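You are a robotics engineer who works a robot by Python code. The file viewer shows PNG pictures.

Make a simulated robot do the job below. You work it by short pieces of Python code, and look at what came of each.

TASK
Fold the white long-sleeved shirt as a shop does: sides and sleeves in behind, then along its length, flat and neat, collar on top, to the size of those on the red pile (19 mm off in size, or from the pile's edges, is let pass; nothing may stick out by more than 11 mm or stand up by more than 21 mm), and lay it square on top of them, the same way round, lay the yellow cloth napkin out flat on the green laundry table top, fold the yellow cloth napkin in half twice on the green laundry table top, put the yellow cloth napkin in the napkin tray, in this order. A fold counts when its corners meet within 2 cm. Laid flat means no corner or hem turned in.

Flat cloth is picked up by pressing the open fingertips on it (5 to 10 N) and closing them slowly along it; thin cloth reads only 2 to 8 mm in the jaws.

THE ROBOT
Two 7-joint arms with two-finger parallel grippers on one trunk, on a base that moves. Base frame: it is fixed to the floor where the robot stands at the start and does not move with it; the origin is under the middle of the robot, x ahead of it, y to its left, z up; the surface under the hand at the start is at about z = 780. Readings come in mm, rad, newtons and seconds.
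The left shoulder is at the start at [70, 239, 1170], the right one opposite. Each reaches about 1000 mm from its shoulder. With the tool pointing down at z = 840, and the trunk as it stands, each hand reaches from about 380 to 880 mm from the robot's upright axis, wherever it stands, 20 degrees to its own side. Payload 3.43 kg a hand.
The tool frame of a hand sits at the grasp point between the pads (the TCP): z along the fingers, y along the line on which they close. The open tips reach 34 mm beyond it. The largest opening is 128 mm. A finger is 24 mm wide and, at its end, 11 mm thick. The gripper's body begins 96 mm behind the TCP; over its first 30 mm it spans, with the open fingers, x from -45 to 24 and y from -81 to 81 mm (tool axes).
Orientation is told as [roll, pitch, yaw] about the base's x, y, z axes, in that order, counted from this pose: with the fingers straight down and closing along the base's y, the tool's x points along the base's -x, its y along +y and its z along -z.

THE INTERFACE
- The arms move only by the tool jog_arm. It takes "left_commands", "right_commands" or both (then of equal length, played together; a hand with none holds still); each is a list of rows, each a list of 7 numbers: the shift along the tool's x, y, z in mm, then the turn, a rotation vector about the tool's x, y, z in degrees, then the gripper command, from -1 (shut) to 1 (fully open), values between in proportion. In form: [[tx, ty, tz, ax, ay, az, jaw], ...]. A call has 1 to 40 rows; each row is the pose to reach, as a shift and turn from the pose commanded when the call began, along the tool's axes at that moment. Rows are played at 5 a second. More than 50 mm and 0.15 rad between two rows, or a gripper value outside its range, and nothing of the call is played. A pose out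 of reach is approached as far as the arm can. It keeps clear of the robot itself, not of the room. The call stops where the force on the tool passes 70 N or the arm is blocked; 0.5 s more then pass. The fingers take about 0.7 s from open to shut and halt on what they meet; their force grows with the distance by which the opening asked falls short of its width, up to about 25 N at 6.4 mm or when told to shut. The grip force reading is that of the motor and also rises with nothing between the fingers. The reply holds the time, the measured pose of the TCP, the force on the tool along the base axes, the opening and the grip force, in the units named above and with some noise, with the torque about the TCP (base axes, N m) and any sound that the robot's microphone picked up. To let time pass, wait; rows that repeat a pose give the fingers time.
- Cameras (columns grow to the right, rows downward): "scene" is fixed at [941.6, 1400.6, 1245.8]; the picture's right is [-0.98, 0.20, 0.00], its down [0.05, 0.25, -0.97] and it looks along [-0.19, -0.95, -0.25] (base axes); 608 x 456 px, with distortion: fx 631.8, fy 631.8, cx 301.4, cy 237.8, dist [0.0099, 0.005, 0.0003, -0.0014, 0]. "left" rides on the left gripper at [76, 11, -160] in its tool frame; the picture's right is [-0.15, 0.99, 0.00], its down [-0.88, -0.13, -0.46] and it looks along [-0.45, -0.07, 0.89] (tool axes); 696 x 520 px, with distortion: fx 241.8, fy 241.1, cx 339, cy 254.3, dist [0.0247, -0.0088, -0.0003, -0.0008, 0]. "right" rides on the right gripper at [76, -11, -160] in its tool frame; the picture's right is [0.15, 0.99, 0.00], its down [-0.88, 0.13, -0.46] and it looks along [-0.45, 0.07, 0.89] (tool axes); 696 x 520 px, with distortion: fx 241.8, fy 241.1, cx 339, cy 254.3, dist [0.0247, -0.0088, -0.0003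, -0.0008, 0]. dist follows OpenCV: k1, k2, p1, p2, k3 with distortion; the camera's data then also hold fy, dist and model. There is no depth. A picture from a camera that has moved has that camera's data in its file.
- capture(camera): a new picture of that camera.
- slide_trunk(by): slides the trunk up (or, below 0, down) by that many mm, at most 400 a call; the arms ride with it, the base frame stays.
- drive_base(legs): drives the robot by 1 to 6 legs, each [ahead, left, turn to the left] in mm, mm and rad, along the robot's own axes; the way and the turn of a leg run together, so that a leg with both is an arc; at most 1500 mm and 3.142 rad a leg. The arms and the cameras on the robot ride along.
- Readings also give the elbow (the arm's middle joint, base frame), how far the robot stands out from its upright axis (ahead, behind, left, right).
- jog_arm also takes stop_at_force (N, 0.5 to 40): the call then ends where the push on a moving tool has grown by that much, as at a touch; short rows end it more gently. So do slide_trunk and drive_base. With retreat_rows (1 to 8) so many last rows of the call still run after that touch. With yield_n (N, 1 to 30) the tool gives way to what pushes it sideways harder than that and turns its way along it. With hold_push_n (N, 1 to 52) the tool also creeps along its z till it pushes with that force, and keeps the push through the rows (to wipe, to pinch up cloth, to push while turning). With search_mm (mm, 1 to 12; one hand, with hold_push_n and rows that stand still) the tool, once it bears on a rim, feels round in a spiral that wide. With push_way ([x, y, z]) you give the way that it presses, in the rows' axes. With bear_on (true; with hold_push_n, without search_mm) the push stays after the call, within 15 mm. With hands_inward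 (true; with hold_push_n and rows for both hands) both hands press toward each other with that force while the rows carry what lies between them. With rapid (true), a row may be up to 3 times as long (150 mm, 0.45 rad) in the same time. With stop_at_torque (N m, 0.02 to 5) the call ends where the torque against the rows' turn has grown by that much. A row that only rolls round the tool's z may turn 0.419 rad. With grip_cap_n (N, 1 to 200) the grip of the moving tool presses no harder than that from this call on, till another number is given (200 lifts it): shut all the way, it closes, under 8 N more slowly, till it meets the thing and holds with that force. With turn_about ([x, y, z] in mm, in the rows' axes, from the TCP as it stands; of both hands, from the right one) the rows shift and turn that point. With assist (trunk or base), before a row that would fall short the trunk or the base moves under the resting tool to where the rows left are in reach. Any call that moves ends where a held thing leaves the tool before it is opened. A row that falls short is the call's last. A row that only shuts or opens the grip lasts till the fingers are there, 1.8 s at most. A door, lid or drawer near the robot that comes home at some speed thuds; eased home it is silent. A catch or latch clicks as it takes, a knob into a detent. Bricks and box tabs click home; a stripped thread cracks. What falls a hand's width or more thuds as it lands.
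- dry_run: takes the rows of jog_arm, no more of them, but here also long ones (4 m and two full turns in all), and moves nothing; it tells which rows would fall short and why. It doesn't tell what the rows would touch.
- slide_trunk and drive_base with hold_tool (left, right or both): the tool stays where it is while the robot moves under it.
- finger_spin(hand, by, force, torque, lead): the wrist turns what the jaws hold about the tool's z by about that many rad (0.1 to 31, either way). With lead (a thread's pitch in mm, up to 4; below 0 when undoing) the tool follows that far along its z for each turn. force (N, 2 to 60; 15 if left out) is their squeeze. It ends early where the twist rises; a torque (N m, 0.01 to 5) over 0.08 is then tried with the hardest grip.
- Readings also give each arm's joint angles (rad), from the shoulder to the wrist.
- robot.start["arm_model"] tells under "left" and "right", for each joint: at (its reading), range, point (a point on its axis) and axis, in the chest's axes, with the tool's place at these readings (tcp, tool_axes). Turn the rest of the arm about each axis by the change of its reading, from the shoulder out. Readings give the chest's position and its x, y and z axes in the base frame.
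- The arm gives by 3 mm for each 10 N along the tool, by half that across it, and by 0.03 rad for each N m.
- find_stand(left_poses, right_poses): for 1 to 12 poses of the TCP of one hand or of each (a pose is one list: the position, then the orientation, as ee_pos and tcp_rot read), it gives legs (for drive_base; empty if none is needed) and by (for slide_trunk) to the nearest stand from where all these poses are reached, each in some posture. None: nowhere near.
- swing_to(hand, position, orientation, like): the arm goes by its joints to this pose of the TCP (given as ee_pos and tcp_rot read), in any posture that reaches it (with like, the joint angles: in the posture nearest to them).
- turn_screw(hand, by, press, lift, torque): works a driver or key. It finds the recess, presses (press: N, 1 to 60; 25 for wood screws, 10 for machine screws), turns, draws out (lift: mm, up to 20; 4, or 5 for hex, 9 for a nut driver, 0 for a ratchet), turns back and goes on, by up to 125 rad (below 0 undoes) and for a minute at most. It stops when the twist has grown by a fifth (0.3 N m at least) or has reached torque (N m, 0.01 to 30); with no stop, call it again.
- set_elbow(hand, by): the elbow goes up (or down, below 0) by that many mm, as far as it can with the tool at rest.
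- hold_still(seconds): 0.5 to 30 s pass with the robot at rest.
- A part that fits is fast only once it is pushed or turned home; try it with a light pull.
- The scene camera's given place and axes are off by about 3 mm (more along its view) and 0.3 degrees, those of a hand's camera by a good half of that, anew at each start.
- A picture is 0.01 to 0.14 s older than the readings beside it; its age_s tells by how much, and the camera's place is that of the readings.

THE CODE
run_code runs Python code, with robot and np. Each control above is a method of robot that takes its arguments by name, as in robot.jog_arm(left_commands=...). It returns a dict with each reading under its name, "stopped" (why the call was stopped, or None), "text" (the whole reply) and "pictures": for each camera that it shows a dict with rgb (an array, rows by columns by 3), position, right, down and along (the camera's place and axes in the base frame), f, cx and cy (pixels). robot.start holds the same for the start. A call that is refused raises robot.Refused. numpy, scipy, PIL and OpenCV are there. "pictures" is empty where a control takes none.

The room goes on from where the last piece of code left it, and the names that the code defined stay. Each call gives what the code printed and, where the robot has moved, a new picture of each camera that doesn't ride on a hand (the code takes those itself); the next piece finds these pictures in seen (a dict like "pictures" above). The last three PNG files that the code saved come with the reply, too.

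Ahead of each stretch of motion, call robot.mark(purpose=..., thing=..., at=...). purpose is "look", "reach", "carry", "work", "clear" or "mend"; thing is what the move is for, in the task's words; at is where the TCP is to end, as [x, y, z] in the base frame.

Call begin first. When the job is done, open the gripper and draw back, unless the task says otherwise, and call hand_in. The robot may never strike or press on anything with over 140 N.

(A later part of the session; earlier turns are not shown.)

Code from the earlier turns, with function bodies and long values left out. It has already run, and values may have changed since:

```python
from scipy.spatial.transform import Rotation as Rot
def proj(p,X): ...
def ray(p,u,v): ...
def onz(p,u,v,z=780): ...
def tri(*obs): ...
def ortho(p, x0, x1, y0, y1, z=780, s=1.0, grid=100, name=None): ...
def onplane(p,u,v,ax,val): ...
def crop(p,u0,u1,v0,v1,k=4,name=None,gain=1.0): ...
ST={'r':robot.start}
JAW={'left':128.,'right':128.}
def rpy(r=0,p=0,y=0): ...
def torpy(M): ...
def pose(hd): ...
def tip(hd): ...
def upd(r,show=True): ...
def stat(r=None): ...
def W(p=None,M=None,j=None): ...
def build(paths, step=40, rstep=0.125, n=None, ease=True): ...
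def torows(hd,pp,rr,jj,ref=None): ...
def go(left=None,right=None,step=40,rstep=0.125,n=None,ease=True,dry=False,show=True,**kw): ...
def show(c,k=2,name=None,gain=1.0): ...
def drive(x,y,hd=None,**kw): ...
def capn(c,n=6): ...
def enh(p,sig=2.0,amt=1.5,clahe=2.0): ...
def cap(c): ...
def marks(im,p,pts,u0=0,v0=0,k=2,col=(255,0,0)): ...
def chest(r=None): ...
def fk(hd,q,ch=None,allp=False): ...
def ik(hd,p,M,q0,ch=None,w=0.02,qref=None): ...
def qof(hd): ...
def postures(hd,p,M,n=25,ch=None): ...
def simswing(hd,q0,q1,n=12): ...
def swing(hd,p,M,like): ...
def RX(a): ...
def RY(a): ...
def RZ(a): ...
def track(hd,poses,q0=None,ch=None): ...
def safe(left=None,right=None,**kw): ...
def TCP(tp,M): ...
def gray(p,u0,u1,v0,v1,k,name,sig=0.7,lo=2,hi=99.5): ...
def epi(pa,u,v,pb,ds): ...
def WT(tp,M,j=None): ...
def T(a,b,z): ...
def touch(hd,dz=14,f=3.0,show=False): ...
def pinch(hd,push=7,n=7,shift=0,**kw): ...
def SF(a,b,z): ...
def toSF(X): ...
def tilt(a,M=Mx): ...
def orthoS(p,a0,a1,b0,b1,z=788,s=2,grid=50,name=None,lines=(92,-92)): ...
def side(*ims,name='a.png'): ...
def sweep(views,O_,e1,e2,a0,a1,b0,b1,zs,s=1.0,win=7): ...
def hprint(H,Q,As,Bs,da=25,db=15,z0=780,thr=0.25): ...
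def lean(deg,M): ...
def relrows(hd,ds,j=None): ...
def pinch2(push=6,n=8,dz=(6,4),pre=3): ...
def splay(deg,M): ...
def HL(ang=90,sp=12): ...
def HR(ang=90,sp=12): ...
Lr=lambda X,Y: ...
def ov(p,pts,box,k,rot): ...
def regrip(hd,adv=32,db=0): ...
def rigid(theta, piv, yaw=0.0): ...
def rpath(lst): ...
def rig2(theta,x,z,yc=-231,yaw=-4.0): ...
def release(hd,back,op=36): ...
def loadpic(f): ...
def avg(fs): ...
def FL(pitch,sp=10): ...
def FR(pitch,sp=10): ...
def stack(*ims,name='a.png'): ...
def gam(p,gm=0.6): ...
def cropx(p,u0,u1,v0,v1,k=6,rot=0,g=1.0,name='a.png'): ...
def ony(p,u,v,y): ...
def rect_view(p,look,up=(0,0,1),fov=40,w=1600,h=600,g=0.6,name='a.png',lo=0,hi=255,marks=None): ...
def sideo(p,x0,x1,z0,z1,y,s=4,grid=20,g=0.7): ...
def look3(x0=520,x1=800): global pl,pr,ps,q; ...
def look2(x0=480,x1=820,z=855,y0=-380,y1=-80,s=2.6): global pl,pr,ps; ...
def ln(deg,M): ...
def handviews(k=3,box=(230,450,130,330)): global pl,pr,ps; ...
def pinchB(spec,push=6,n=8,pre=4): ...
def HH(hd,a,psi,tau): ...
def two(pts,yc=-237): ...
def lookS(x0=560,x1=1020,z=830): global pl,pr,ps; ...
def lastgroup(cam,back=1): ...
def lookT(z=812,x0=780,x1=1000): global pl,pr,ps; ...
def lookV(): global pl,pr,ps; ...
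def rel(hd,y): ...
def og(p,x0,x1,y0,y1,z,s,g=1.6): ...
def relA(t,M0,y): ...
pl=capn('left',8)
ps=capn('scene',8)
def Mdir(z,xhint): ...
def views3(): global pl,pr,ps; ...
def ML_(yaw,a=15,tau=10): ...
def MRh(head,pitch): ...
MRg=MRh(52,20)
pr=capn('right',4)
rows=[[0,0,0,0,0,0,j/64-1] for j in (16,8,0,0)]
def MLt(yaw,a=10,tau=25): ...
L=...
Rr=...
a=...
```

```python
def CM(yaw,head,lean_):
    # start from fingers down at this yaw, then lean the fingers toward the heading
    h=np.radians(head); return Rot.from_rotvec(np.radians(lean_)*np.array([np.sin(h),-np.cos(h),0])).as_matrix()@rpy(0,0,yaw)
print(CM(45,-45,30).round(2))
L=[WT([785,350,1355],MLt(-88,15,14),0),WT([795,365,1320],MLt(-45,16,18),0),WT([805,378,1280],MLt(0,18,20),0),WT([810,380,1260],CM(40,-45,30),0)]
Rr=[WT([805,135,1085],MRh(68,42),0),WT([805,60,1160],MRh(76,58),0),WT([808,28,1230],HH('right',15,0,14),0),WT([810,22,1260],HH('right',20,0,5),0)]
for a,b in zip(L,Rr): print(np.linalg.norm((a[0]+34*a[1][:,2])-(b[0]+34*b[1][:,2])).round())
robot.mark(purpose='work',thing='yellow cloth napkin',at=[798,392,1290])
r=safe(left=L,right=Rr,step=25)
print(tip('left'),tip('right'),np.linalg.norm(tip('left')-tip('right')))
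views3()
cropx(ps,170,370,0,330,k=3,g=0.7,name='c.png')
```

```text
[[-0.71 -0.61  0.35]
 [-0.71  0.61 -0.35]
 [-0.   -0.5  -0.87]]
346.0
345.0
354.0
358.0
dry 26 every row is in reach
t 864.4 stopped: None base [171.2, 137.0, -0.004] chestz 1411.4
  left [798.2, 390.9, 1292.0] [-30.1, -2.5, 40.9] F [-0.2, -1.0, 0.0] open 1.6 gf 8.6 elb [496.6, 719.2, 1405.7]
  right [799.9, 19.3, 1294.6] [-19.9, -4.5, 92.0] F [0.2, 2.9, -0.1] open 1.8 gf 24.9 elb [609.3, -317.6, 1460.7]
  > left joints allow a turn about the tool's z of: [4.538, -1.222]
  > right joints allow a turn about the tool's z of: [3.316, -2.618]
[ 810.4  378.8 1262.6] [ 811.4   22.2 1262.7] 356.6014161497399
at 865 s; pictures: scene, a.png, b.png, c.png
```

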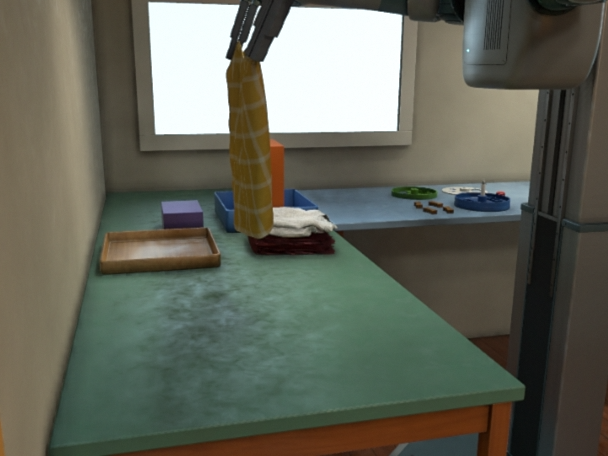

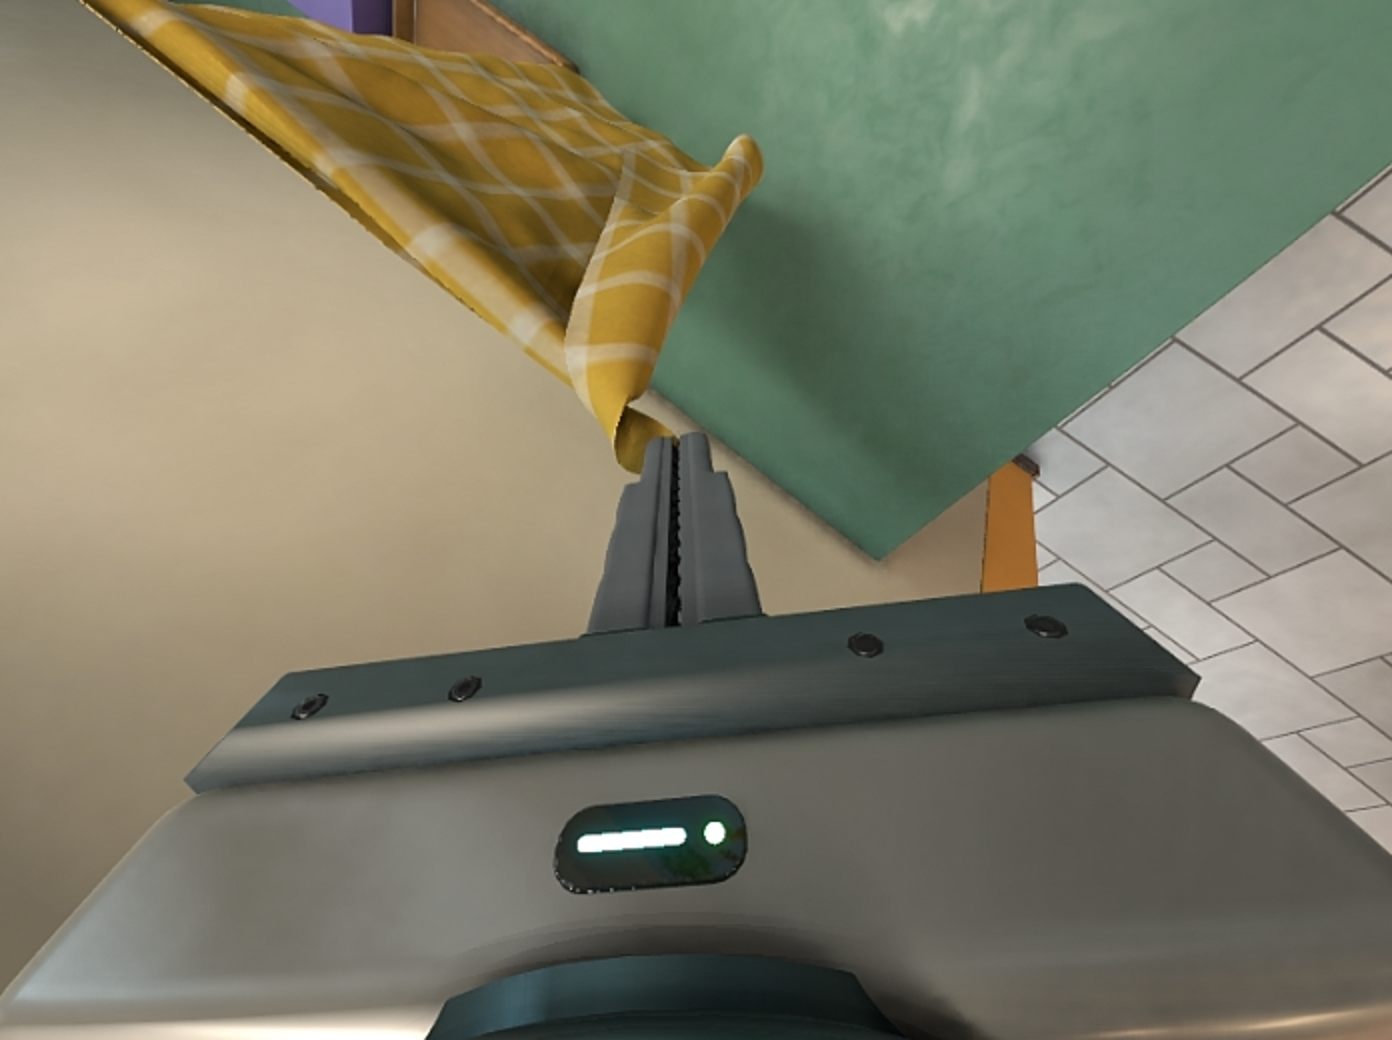

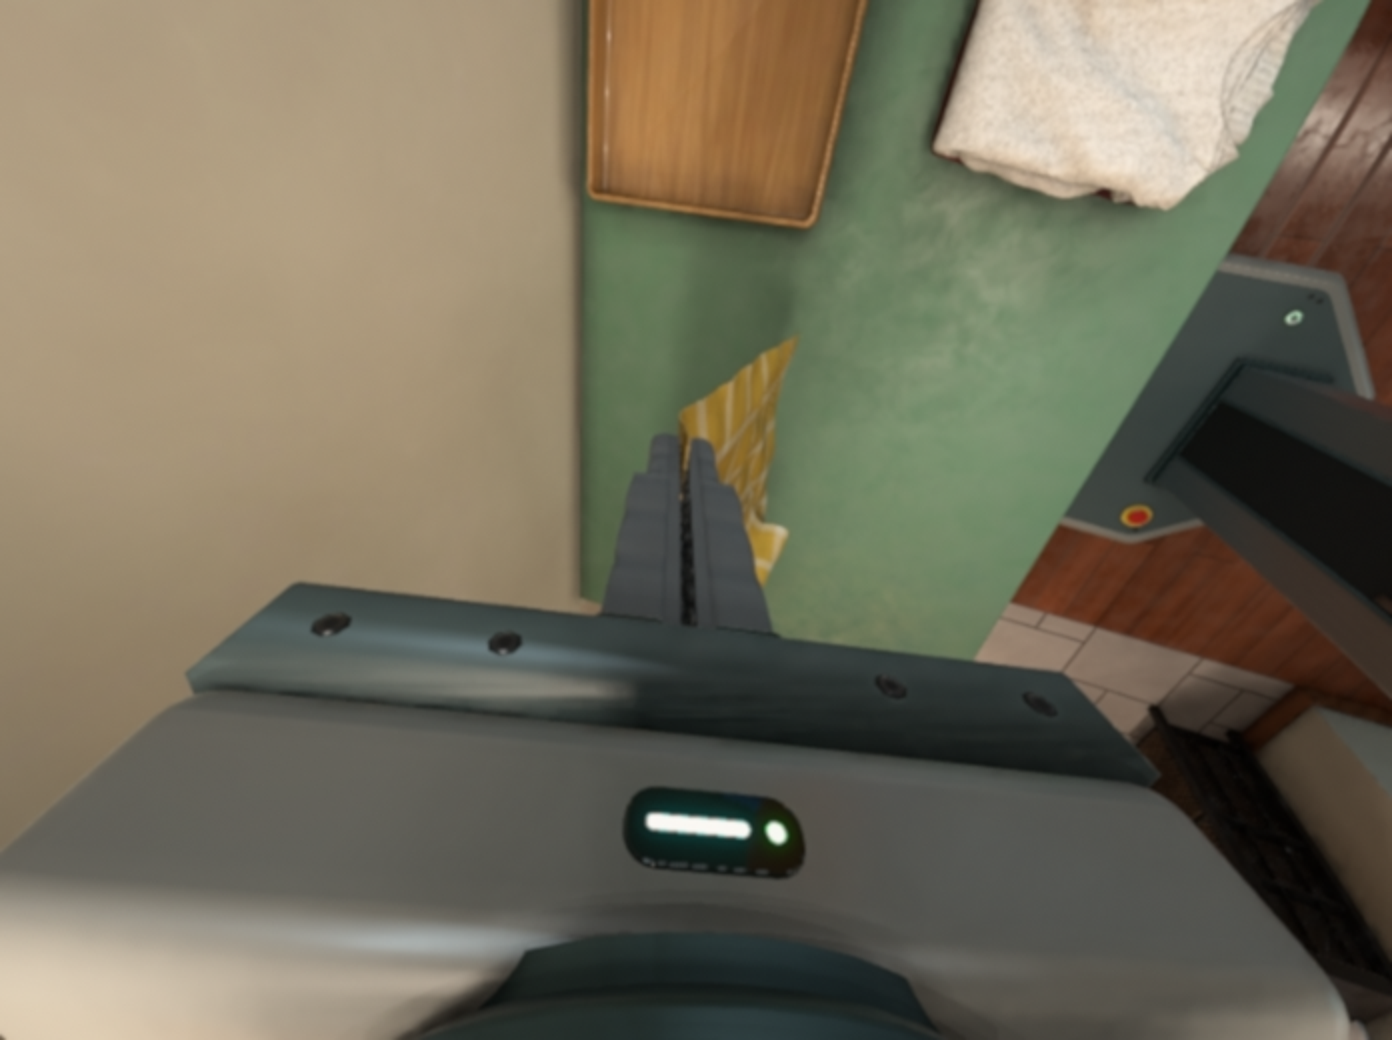

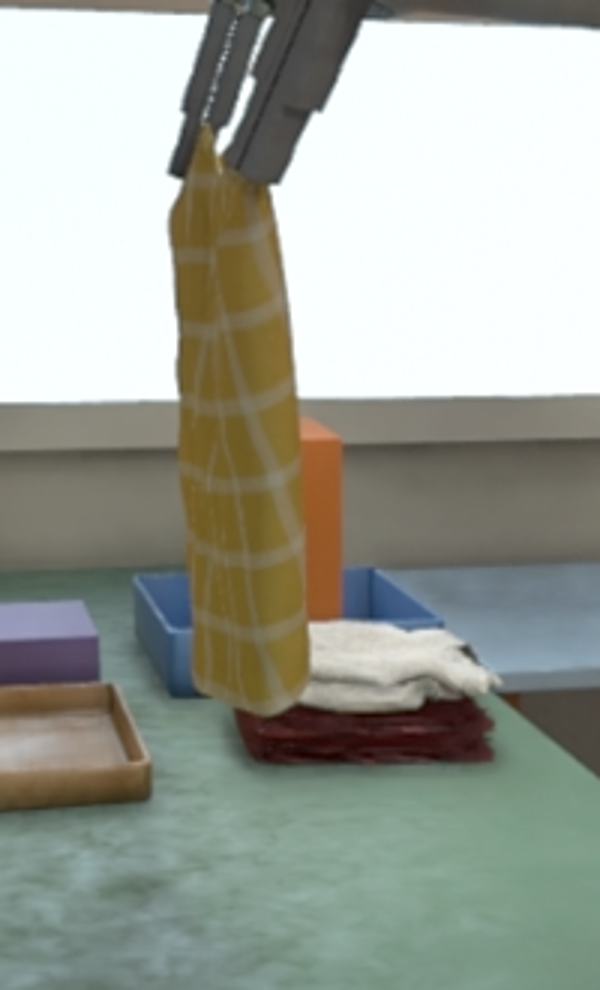

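```python
pl=capn('left',8); ps=capn('scene',8)
cropx(pl,240,390,120,260,k=8,g=0.8,name='a.png')
cropx(ps,215,285,20,120,k=10,g=0.7,name='c.png')
cropx(pl,30,400,0,250,k=4,g=0.8,name='b.png')
print(ST['r']['left_joints'] if 'left_joints' in ST['r'] else [k for k in ST['r']])
```

```text
['stopped', 'text', 'time_s', 'left_ee_pos', 'left_tcp_rot', 'left_wrist_force', 'left_moment', 'left_opening', 'left_grip_force', 'left_joint angles', 'left_elbow', 'right_ee_pos', 'right_tcp_rot', 'right_wrist_force', 'right_moment', 'right_opening', 'right_grip_force', 'right_joint angles', 'right_elbow', "left joints allow a turn about the tool's z of", "right joints allow a turn about the tool's z of", 'trunk travel left (down, up)', 'robot x, y, heading', 'stands out', 'chest position', 'chest axes', 'pictures']
at 865 s; pictures: a.png, c.png, b.png
```

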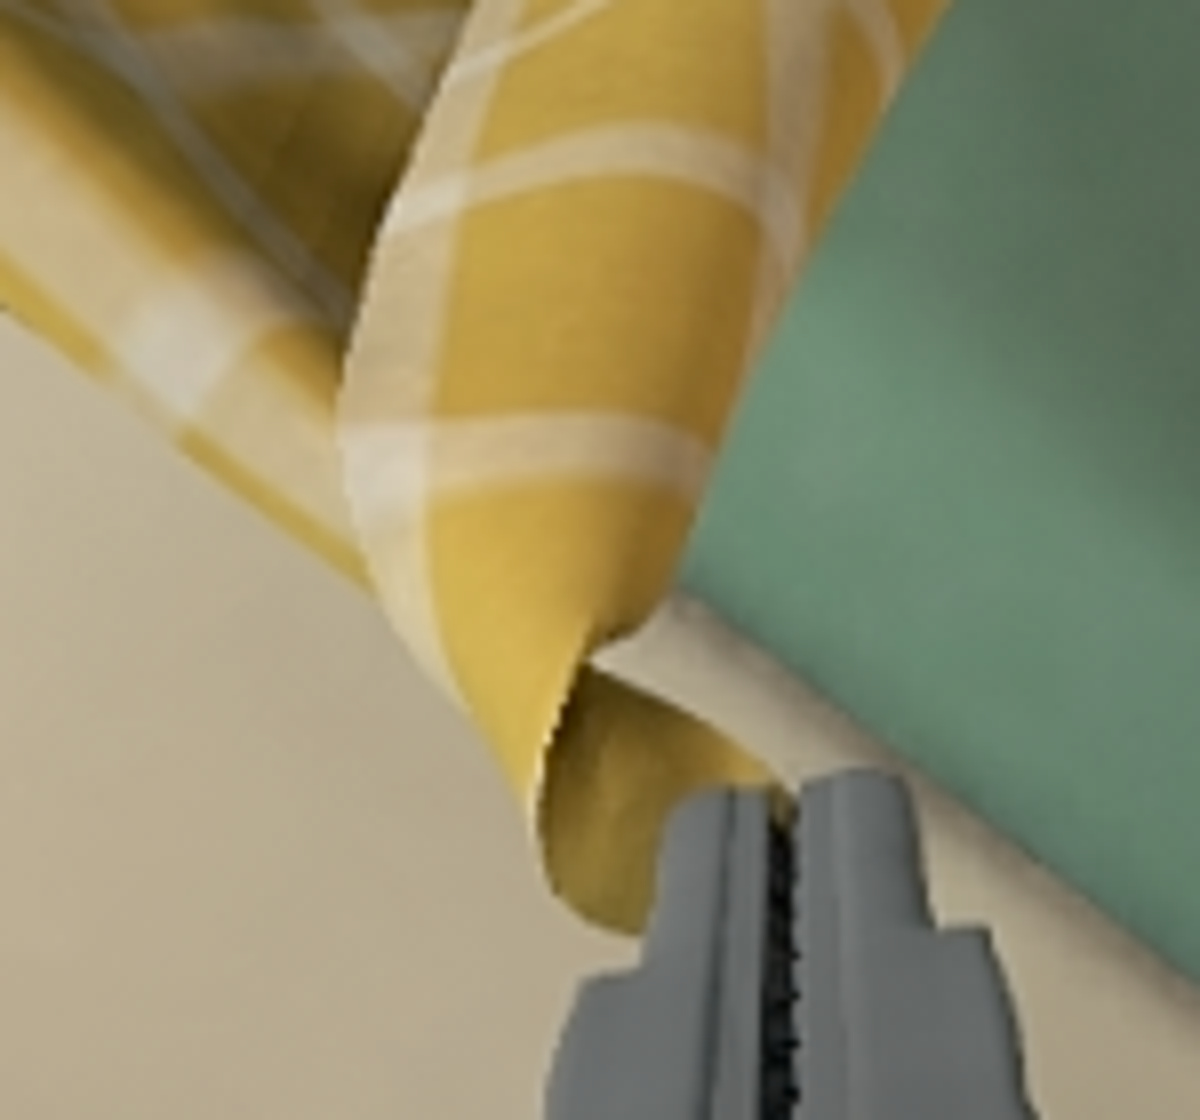

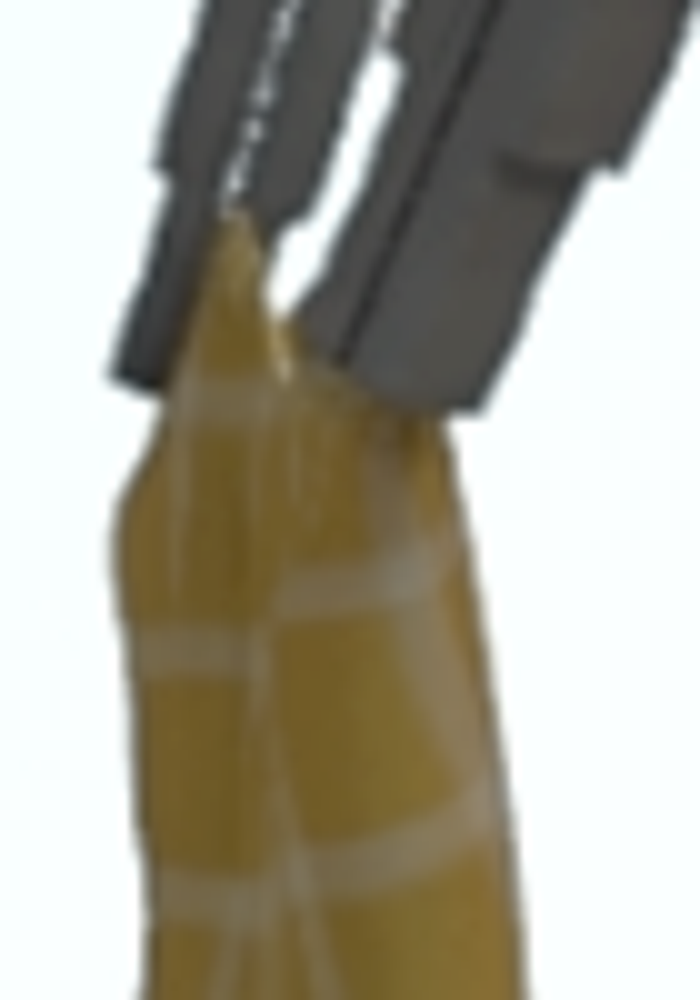

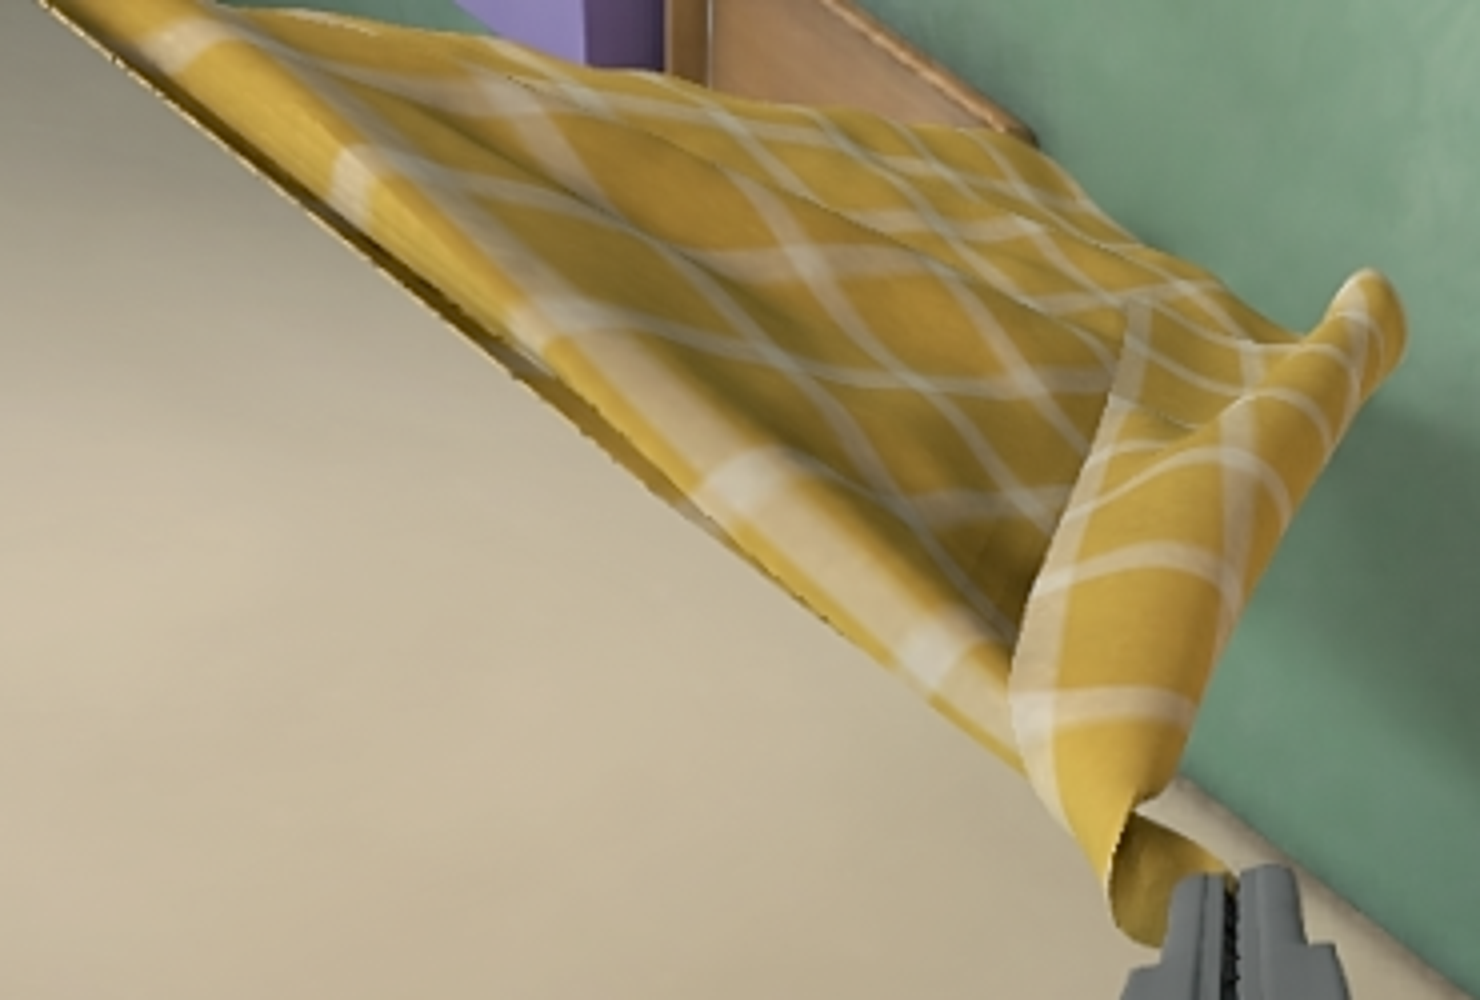

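```python
robot.mark(purpose='mend',thing='yellow cloth napkin',at=[798,391,1292])
th=250*(0.5-0.5*np.cos(np.linspace(0,np.pi,23)[1:]))
rows=[[0,0,0,0,0,float(t),-1] for t in th]
print(robot.dry_run(left_commands=rows)['text'])
r=upd(robot.jog_arm(left_commands=rows))
print(tip('left'),tip('right'),np.linalg.norm(tip('left')-tip('right')))
views3()
cropx(ps,170,370,0,330,k=3,g=0.7,name='c.png')
```

```text
every row is in reach
t 869.6 stopped: None base [171.2, 137.0, -0.004] chestz 1410.2
  left [796.7, 389.4, 1289.0] [8.5, 28.8, 152.5] F [-0.6, -1.8, -0.4] open 1.6 gf 9.1 elb [494.6, 723.1, 1409.2]
  right [799.8, 19.2, 1294.5] [-19.9, -4.6, 92.0] F [0.7, 0.5, -0.2] open 1.8 gf 25.6 elb [608.4, -318.9, 1463.1]
  > left joints allow a turn about the tool's z of: [0.175, -5.585]
[ 808.8  377.5 1259.5] [ 811.3   22.1 1262.6] 355.422312186503
at 872 s; pictures: scene, a.png, b.png, c.png
```

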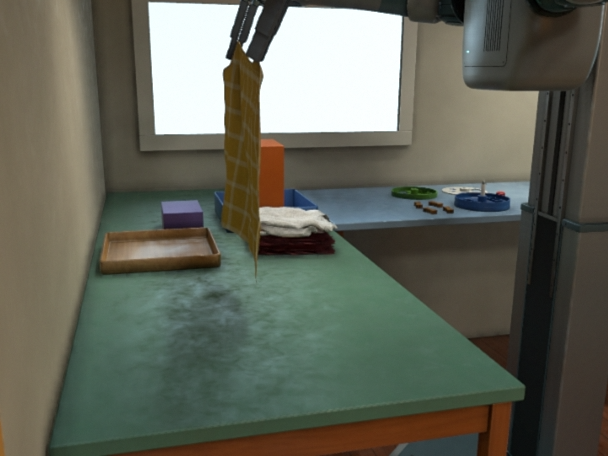

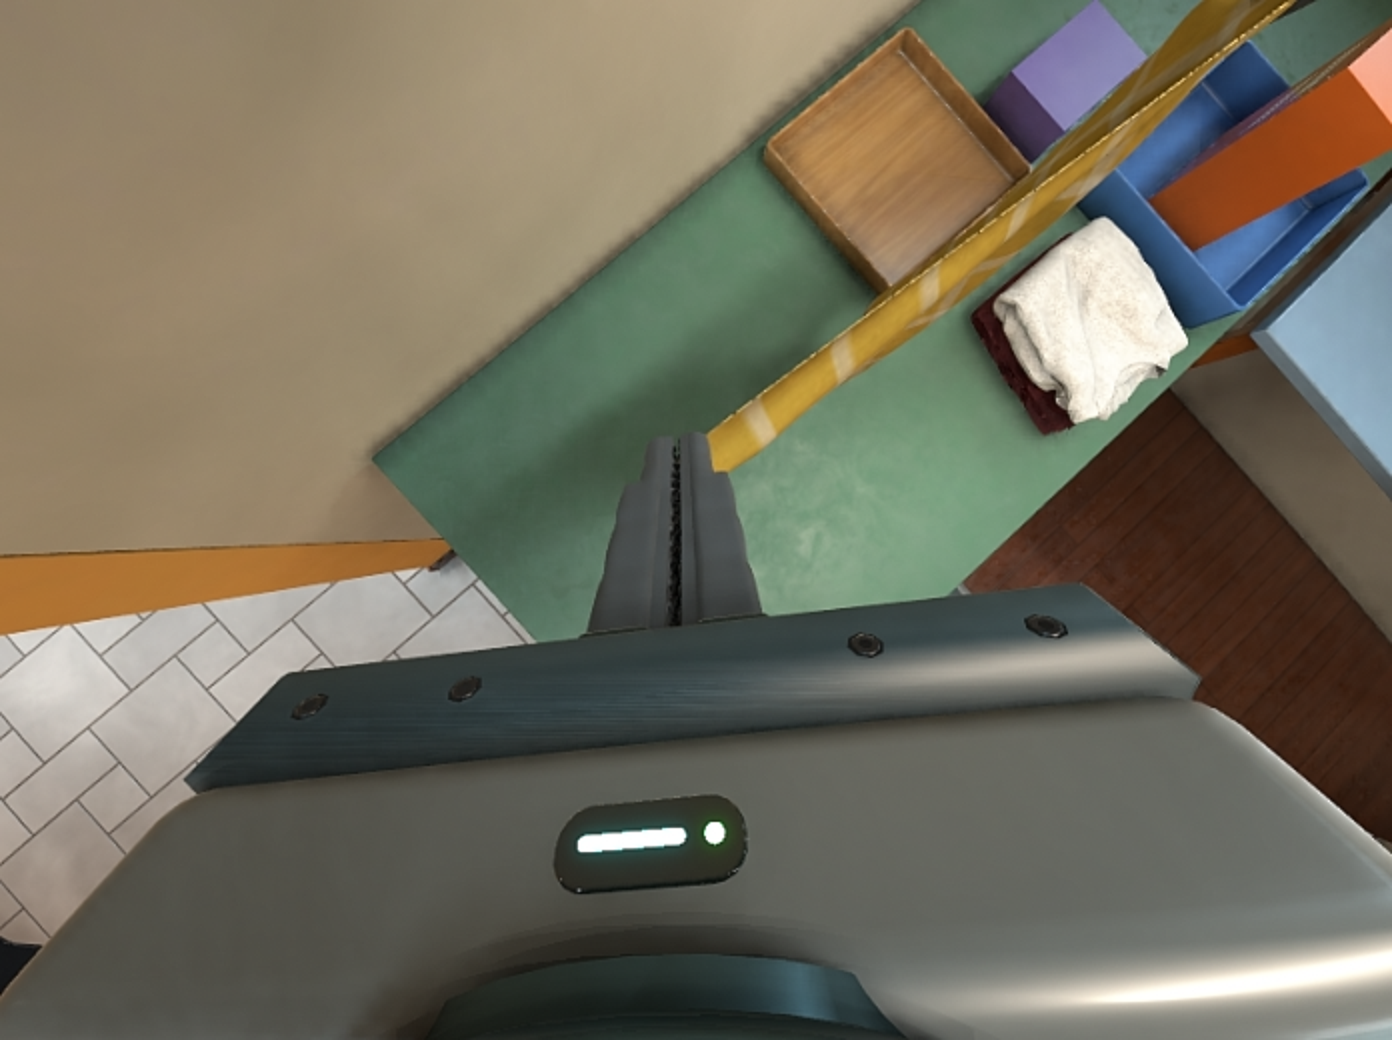

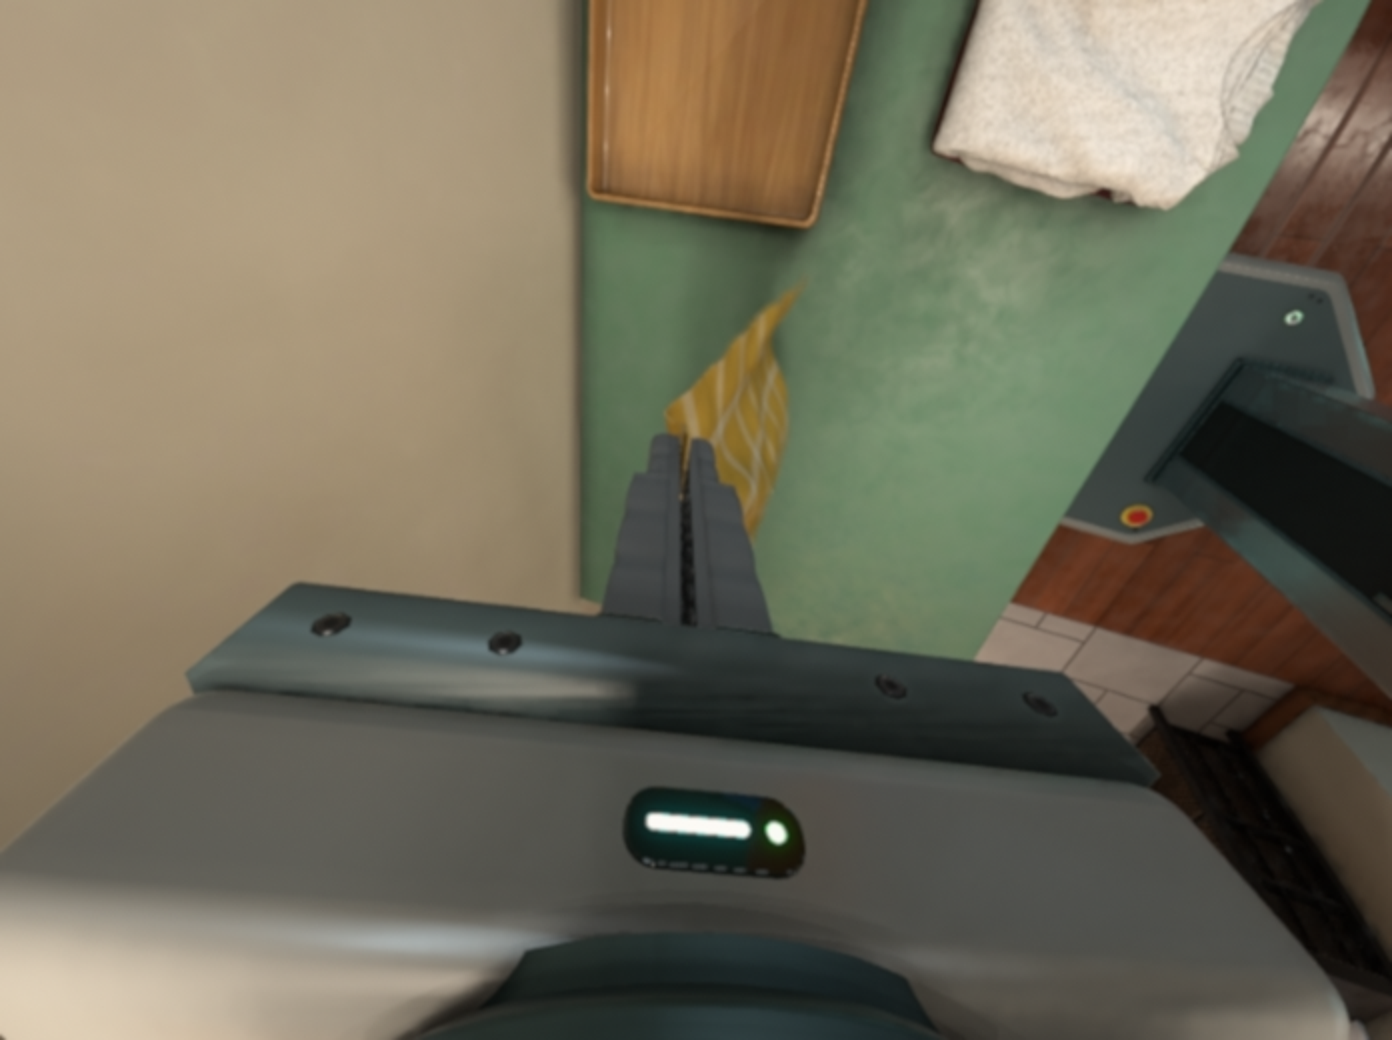

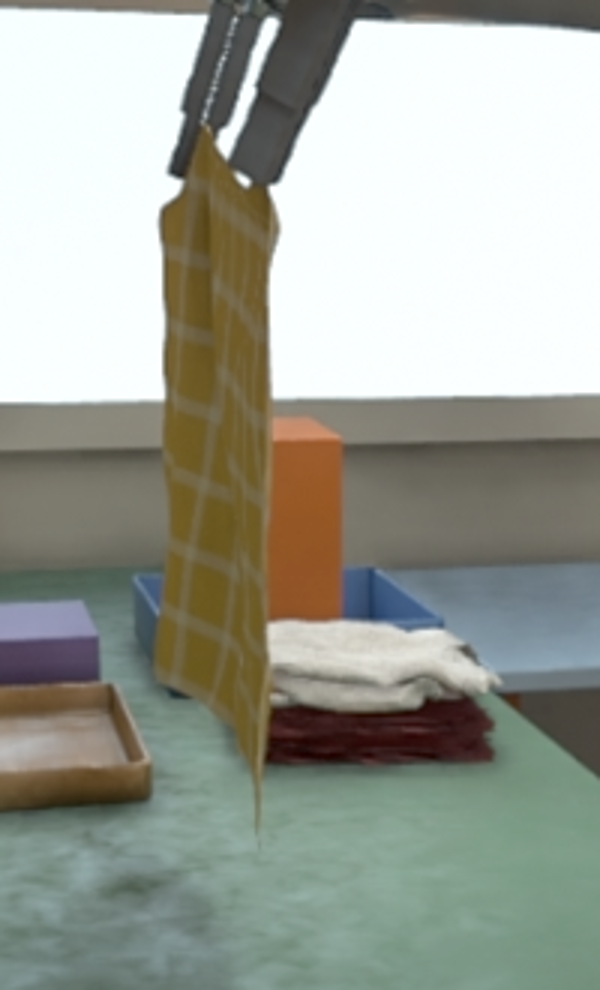

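```python
pL,ML0=pose('left'); pR,MR0=pose('right')
def leanto(M,head,lean_):
    # smallest turn of M that points the fingers toward heading at that lean
    h,a=np.radians(head),np.radians(lean_); z=np.array([np.sin(a)*np.cos(h),np.sin(a)*np.sin(h),-np.cos(a)])
    v=np.cross(M[:,2],z); s=np.linalg.norm(v)
    return Rot.from_rotvec(v/max(s,1e-9)*np.arctan2(s,M[:,2]@z)).as_matrix()@M
yL,yR=398,41
lay=[(960,1190,35),(935,1160,35),(880,1120,36),(700,965,40),(560,838,44),(505,796,46)]
LL=[WT([x,yL,z],leanto(ML0,-35,a),0) for x,z,a in lay]
RR=[WT([x,yR,z],HH('right',a+4,0,5),0) for x,z,a in lay]
fs=robot.find_stand(left_poses=[list(map(float,w[0]))+torpy(w[1]).tolist() for w in LL],right_poses=[list(map(float,w[0]))+torpy(w[1]).tolist() for w in RR])
print(fs['text'])
r=go(left=LL,right=RR,dry=True,step=30)
```

```text
legs: []
by: 0.0
dry 27 every row is in reach
at 872 s; pictures: scene
```

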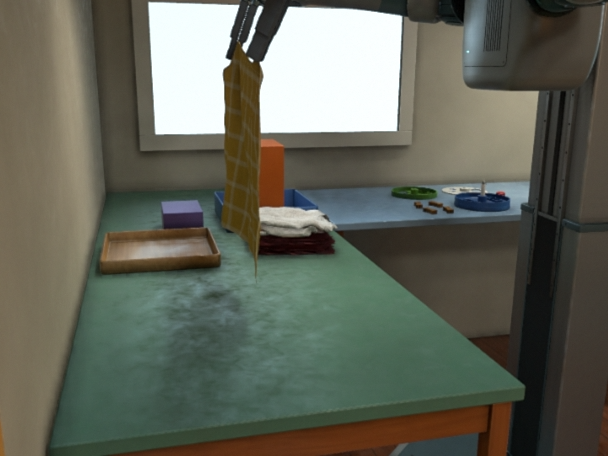

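```python
robot.mark(purpose='carry',thing='yellow cloth napkin',at=[900,220,1150])
pre=[(900,1235,32),(965,1185,35)]
L1=[WT([x,y,z],leanto(ML0,-40,a),0) for (x,z,a),y in zip(pre,(390,398))]; R1=[WT([x,y,z],HH('right',a,0,5),0) for (x,z,a),y in zip(pre,(33,41))]
r=safe(left=L1,right=R1,step=22)
ps0=capn('scene',2)
r=go(left=LL[1:3],right=RR[1:3],step=18)
print(tip('left'),tip('right'),np.linalg.norm(tip('left')-tip('right')))
views3()
side(cropx(ps0,90,290,40,360,k=3,g=0.7,name='tmp1.jpg'),cropx(ps,90,290,40,360,k=3,g=0.7,name='tmp2.jpg'),name='c.png')
```

```text
dry 9 every row is in reach
t 875.2 stopped: None base [171.2, 137.0, -0.004] chestz 1412.0
  left [949.8, 412.0, 1215.9] [7.7, 34.4, 153.7] F [0.8, -1.8, 0.0] open 1.6 gf 9.1 elb [552.3, 674.9, 1405.2]
  right [944.1, 39.3, 1211.3] [-35.0, -4.1, 92.8] F [1.2, 1.3, 0.1] open 1.8 gf 24.7 elb [632.1, -272.9, 1397.1]
  > left joints allow a turn about the tool's z of: [0.0, -5.934]
  > right joints allow a turn about the tool's z of: [4.538, -2.793]
t 878.4 stopped: None base [171.2, 137.0, -0.004] chestz 1409.4
  left [866.0, 408.3, 1144.9] [5.0, 35.6, 153.0] F [-0.4, -1.1, 0.4] open 1.6 gf 9.5 elb [501.0, 719.0, 1373.9]
  right [858.4, 36.1, 1145.8] [-40.4, -3.5, 93.2] F [0.2, 1.4, -0.4] open 1.8 gf 24.6 elb [613.7, -310.7, 1350.4]
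  > left joints allow a turn about the tool's z of: [0.349, -5.934]
  > right joints allow a turn about the tool's z of: [4.363, -3.665]
[ 882.2  396.7 1117.4] [ 880.3   38.9 1120. ] 357.8144910424954
at 879 s; pictures: scene, a.png, b.png, c.png
```

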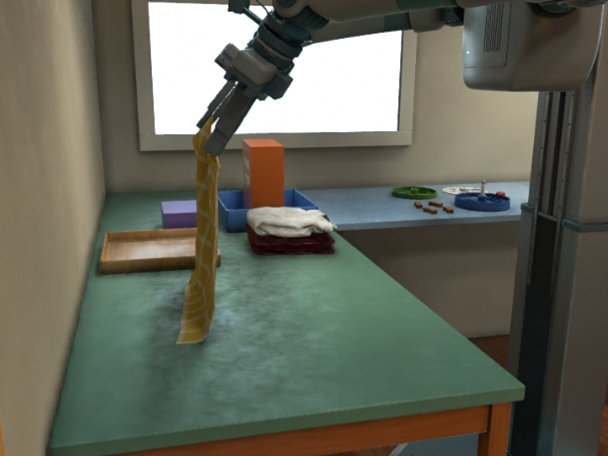

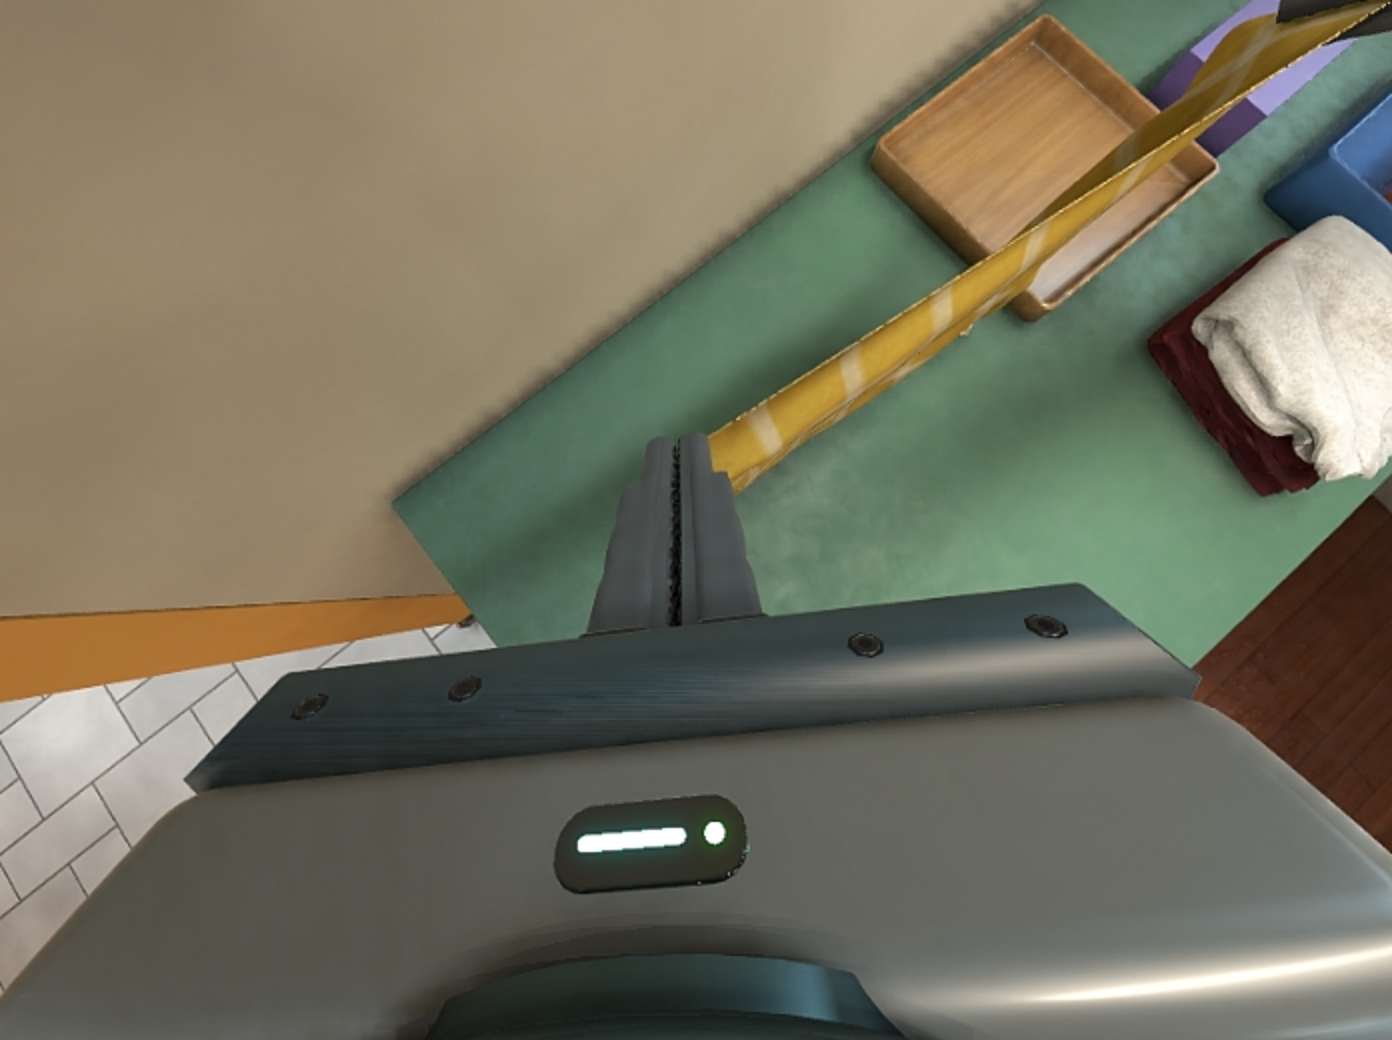

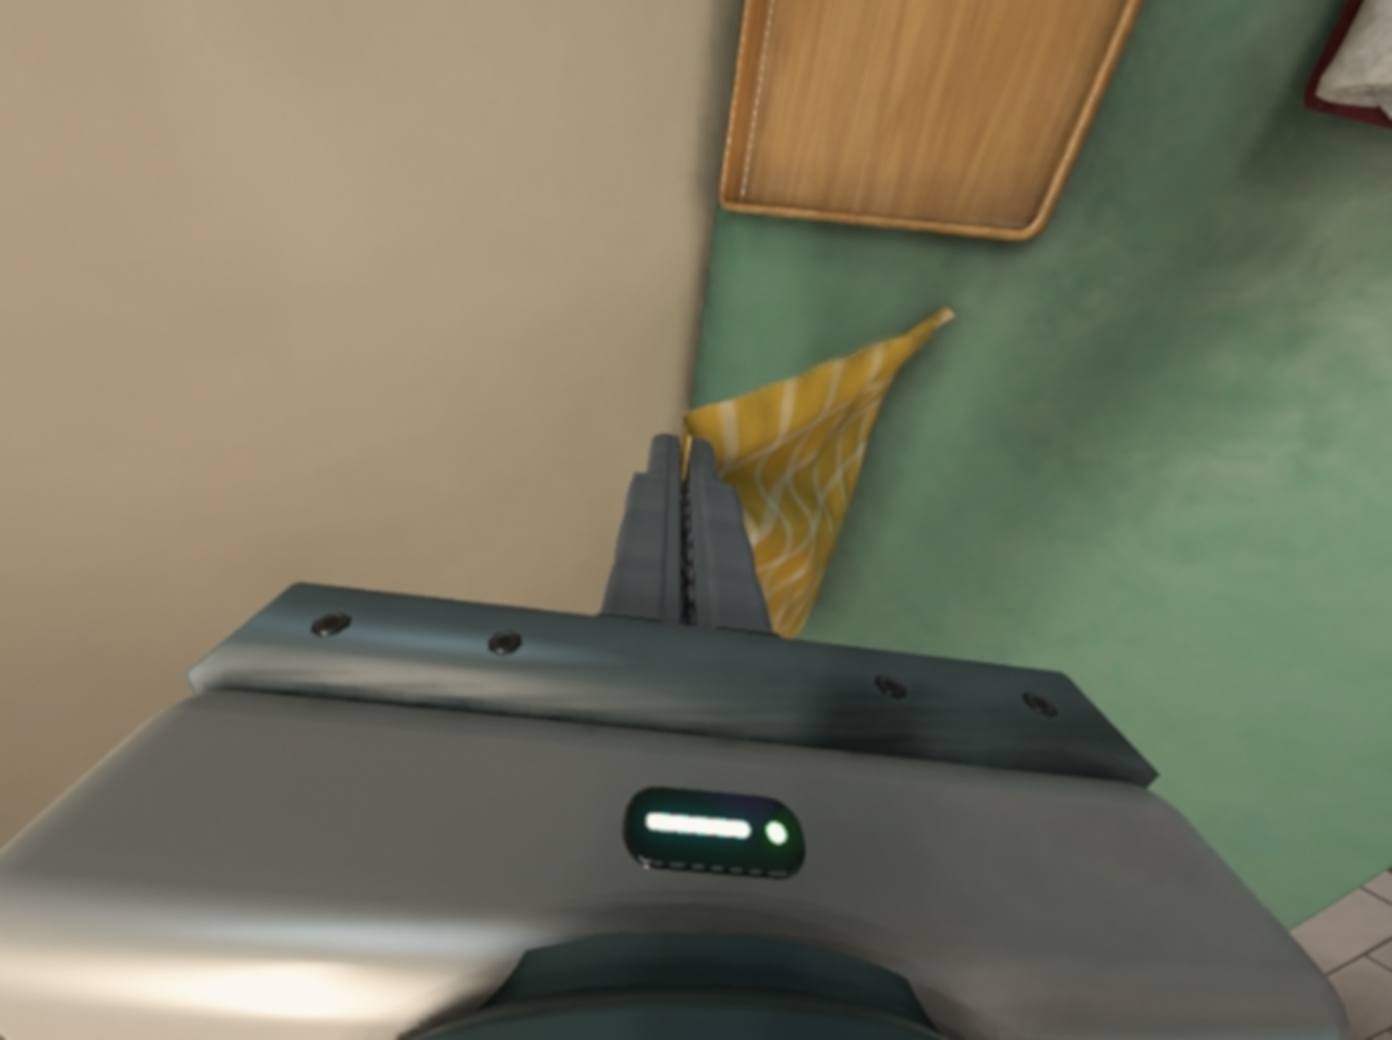

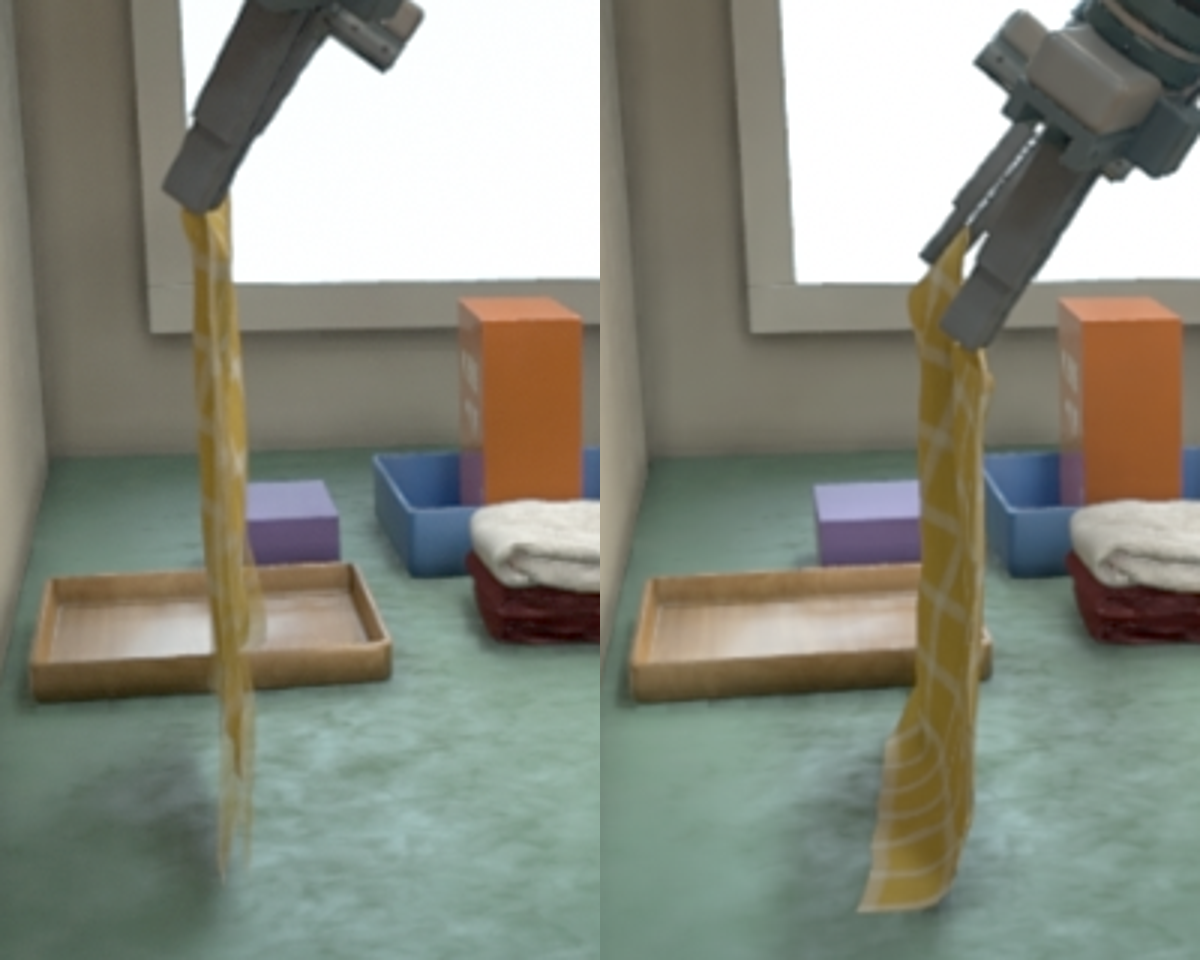

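```python
views3()
cropx(pr,400,500,130,230,k=9,g=0.8,name='a.png')
cropx(ps,165,245,250,355,k=9,g=0.7,name='c.png')
cropx(pl,440,530,110,200,k=9,g=0.8,name='b.png')
print(onz(pr,476,156,783),onz(pl,483,166,783))
```

```text
[872.7 -12.1 783. ] [874.  -12.7 783. ]
at 879 s; pictures: a.png, c.png, b.png
```

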